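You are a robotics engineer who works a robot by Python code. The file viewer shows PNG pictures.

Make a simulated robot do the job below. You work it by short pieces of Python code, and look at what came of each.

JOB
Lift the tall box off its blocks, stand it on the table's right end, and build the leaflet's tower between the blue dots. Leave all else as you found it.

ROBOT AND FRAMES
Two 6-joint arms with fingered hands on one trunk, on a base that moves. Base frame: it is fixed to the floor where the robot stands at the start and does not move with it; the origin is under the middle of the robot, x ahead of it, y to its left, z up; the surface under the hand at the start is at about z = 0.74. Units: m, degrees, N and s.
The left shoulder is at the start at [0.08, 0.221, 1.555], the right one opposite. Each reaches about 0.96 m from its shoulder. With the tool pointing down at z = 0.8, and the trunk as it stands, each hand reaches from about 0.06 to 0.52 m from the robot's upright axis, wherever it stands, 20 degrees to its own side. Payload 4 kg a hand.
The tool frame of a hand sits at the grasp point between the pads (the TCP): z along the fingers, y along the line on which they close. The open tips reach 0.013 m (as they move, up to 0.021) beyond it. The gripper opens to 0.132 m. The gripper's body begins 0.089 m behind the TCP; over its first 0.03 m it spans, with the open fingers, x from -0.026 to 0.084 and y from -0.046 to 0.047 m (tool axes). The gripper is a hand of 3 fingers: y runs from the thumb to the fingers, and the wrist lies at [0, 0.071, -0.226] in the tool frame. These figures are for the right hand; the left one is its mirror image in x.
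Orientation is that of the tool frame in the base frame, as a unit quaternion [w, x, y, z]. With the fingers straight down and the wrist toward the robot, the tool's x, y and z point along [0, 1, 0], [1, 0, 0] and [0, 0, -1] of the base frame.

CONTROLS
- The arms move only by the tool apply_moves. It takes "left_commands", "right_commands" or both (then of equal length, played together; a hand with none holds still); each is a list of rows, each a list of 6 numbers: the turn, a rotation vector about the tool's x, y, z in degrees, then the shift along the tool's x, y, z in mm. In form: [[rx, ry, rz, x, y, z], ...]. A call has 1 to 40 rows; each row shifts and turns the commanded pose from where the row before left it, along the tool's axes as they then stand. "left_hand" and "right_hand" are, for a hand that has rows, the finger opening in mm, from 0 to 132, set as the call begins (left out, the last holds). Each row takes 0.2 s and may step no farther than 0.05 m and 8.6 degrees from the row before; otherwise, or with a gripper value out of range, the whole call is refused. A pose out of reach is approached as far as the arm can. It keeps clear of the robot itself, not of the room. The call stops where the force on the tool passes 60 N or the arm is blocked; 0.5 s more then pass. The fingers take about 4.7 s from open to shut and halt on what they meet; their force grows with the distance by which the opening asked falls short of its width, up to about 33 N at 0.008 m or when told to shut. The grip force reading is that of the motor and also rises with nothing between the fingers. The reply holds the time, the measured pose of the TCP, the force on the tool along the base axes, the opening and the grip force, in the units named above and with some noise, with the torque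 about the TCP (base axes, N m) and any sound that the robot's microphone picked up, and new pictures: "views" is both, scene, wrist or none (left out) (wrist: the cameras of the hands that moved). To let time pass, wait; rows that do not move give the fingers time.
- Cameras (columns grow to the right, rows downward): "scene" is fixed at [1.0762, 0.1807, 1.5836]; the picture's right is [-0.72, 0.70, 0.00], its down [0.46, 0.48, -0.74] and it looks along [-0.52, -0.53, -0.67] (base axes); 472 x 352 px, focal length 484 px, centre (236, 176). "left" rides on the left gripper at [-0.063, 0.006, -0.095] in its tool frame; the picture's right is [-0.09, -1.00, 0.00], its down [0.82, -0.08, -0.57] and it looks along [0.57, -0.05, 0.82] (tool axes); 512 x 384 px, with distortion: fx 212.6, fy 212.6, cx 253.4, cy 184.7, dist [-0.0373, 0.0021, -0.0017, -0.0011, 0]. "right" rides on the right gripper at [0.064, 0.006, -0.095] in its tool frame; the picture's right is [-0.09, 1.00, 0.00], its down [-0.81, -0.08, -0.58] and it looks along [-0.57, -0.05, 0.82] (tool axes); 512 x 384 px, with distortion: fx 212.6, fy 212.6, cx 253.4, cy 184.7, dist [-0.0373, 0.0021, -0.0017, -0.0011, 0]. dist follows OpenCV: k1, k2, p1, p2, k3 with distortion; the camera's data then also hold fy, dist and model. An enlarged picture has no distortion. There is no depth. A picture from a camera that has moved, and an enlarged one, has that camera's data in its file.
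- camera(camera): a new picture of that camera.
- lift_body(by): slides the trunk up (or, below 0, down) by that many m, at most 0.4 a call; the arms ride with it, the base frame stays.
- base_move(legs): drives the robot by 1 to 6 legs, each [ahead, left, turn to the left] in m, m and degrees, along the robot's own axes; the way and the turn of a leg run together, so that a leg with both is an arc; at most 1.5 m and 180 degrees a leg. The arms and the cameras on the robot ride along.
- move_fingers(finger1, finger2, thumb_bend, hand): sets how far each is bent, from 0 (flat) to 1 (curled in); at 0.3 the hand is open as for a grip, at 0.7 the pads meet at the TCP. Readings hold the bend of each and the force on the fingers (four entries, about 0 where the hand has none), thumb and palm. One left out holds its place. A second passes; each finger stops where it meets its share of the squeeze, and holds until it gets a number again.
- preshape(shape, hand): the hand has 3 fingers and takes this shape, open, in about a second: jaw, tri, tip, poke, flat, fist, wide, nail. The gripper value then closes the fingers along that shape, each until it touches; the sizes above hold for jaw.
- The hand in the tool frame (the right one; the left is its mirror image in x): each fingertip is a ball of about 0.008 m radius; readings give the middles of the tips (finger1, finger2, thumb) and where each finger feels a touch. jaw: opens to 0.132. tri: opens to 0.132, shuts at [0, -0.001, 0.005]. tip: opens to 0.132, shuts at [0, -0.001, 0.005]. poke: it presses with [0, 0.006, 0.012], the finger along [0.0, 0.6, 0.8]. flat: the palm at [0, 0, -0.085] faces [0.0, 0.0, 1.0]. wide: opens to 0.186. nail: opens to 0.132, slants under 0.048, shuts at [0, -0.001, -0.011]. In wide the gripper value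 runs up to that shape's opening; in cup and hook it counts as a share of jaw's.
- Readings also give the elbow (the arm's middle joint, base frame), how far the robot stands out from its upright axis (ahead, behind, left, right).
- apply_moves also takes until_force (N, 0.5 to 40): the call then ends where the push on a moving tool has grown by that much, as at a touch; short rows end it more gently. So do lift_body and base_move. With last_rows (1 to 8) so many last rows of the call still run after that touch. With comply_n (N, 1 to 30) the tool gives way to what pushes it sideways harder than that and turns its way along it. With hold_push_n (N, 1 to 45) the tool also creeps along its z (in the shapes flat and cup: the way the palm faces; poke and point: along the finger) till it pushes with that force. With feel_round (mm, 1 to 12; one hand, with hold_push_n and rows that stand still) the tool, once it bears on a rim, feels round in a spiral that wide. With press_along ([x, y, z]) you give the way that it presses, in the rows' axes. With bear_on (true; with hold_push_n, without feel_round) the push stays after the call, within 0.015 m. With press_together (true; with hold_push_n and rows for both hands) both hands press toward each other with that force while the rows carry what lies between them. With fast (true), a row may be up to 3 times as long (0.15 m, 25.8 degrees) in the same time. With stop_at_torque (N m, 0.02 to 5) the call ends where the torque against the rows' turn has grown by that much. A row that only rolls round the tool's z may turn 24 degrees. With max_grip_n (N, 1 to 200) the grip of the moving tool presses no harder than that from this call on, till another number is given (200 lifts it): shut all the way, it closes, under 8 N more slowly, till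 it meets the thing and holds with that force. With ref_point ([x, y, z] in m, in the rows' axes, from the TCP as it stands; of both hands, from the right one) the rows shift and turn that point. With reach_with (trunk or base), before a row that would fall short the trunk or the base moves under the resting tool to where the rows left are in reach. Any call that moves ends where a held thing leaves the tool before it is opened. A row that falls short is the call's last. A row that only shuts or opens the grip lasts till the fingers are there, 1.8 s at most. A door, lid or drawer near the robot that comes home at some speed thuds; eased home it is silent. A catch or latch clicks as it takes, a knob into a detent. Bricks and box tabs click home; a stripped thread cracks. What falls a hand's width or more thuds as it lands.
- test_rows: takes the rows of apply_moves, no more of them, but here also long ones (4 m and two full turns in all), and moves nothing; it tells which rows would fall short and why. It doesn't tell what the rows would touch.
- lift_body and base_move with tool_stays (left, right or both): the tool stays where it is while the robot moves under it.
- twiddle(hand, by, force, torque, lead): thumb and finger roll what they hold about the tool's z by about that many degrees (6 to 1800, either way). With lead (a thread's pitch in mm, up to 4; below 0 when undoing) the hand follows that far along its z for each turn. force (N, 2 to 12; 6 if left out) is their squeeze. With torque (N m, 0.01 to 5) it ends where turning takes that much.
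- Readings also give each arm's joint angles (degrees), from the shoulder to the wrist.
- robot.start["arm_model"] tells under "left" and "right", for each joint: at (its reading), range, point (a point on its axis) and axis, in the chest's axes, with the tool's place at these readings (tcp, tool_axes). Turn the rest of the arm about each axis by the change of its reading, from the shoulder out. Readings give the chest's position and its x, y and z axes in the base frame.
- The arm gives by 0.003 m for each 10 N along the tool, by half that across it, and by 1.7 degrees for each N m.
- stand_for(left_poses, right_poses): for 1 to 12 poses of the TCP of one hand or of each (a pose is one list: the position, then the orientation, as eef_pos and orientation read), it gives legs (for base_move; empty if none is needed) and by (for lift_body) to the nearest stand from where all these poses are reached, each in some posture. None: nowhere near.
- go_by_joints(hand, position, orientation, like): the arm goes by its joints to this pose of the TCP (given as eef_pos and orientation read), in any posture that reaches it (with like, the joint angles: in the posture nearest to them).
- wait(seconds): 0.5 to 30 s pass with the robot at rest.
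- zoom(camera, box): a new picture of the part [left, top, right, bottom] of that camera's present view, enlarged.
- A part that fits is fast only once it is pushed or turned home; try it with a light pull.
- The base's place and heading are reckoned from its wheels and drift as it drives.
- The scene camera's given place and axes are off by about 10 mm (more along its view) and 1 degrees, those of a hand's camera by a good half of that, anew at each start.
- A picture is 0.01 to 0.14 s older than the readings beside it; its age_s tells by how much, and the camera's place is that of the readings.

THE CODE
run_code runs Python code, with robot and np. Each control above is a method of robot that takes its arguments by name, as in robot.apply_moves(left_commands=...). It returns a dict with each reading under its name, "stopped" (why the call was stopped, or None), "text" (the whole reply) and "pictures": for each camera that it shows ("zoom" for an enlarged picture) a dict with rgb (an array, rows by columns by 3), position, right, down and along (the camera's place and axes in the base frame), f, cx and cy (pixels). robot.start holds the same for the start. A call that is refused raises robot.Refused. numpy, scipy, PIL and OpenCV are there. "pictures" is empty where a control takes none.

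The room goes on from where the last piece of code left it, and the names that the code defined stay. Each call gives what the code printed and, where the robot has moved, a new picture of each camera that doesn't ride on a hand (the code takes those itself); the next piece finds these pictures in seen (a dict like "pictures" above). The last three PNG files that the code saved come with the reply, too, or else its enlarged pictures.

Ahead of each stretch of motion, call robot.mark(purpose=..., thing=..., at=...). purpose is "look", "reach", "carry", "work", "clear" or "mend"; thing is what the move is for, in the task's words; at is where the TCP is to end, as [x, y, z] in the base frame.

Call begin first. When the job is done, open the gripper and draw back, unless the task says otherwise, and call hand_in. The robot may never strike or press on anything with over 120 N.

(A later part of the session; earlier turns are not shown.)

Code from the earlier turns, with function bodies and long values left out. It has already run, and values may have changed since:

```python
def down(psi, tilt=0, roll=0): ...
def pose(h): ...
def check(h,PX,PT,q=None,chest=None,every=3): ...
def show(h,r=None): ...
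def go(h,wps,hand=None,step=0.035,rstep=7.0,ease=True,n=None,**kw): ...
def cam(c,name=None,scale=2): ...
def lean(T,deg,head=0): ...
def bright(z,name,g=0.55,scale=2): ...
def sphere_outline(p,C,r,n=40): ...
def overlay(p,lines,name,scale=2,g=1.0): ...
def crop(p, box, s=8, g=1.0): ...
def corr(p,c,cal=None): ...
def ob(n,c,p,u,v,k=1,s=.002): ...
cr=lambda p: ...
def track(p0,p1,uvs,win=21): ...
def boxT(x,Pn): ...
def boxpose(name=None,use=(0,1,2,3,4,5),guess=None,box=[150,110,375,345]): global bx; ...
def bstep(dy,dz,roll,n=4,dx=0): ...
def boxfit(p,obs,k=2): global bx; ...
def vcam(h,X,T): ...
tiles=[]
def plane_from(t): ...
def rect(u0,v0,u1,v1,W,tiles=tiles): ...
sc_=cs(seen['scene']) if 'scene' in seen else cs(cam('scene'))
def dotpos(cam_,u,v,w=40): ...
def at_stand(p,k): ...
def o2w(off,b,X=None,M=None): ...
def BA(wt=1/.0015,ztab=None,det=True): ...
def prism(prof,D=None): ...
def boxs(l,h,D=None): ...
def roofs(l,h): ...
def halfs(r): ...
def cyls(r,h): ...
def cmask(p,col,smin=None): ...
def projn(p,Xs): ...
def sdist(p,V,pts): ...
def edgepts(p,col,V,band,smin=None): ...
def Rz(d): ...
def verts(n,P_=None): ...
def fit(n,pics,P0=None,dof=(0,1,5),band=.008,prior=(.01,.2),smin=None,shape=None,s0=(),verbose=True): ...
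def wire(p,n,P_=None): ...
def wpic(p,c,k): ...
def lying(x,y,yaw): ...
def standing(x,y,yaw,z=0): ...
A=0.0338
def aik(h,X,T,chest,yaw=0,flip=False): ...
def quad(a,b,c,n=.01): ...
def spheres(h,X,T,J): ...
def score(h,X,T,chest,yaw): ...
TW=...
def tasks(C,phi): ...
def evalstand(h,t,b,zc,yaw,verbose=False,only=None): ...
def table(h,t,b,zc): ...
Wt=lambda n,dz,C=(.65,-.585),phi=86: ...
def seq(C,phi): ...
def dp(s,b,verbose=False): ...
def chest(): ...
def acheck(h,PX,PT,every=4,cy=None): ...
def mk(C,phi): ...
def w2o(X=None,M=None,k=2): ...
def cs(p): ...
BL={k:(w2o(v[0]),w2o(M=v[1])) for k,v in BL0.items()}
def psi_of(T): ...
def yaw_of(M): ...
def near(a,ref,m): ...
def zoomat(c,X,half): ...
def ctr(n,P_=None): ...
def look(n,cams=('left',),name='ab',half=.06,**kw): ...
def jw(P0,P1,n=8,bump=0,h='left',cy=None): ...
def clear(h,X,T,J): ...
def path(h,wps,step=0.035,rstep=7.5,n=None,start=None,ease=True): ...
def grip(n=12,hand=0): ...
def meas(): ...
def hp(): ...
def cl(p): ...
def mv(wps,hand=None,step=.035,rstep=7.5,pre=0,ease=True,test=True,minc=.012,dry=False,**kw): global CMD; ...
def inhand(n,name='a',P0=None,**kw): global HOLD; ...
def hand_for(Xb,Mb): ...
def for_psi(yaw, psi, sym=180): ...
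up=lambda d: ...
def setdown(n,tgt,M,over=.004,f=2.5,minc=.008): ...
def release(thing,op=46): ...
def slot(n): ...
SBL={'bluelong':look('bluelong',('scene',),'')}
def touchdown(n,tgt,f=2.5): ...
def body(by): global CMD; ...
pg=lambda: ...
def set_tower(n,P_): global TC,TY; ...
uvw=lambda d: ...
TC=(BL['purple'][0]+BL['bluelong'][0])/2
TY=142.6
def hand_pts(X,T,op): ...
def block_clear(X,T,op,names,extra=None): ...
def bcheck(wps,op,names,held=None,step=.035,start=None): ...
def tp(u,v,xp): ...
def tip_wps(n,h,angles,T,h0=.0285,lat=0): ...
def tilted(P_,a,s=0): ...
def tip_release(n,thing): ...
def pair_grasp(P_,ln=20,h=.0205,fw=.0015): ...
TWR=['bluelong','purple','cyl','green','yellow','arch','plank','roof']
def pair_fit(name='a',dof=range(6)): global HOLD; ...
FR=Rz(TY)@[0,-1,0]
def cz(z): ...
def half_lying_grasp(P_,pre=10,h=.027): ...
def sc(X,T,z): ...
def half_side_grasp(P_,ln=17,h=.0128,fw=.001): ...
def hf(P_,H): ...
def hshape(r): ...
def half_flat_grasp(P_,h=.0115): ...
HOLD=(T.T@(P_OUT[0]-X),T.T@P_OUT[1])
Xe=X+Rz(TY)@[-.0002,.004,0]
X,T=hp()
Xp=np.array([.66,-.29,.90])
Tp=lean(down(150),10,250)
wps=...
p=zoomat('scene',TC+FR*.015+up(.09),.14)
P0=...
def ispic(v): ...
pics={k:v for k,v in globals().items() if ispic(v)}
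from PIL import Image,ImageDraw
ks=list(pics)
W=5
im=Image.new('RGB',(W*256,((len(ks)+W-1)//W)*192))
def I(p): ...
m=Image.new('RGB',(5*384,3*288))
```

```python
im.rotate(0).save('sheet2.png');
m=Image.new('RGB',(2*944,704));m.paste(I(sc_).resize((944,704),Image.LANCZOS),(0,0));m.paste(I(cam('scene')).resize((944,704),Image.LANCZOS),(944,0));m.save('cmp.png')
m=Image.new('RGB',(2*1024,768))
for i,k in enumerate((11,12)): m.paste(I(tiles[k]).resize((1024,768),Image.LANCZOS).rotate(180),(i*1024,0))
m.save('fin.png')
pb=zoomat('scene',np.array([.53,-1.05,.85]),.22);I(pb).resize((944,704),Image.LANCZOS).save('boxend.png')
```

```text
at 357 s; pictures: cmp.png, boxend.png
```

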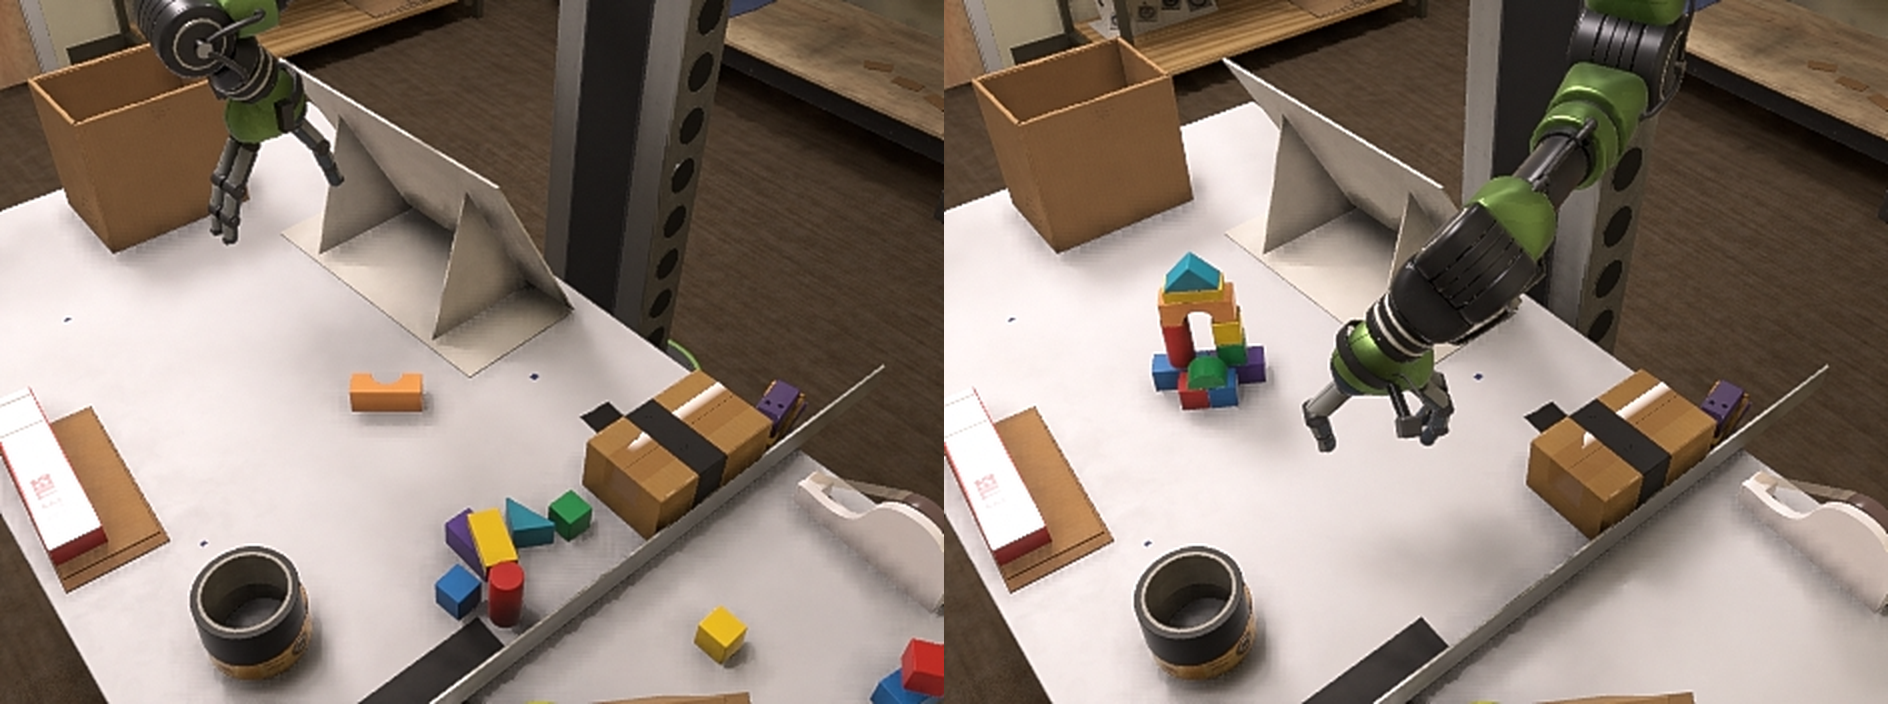

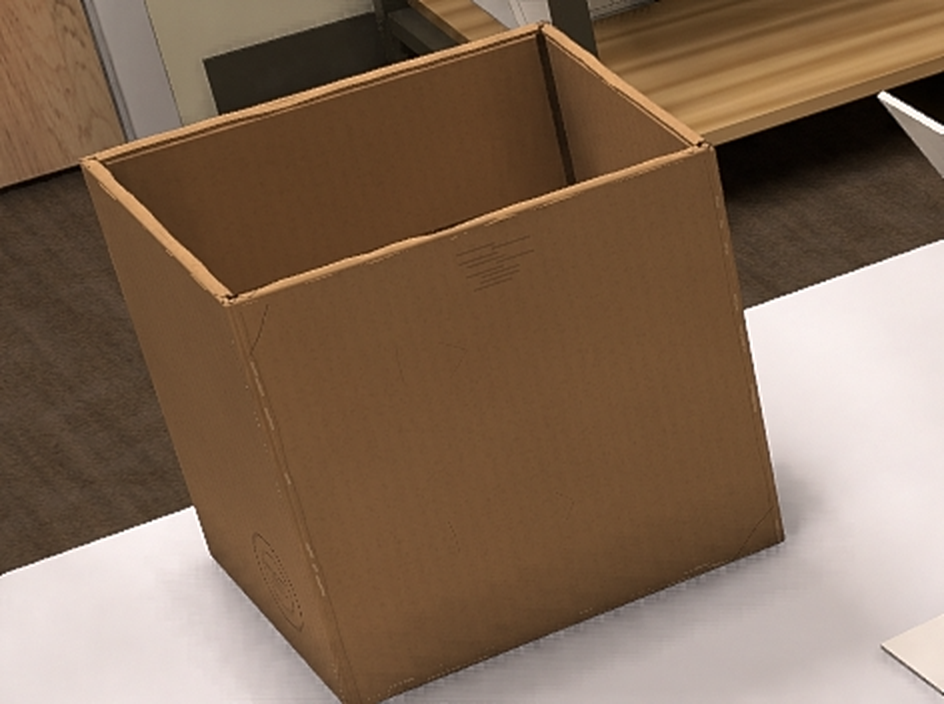

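Request:
hand_in()

```text
Handed in.
```

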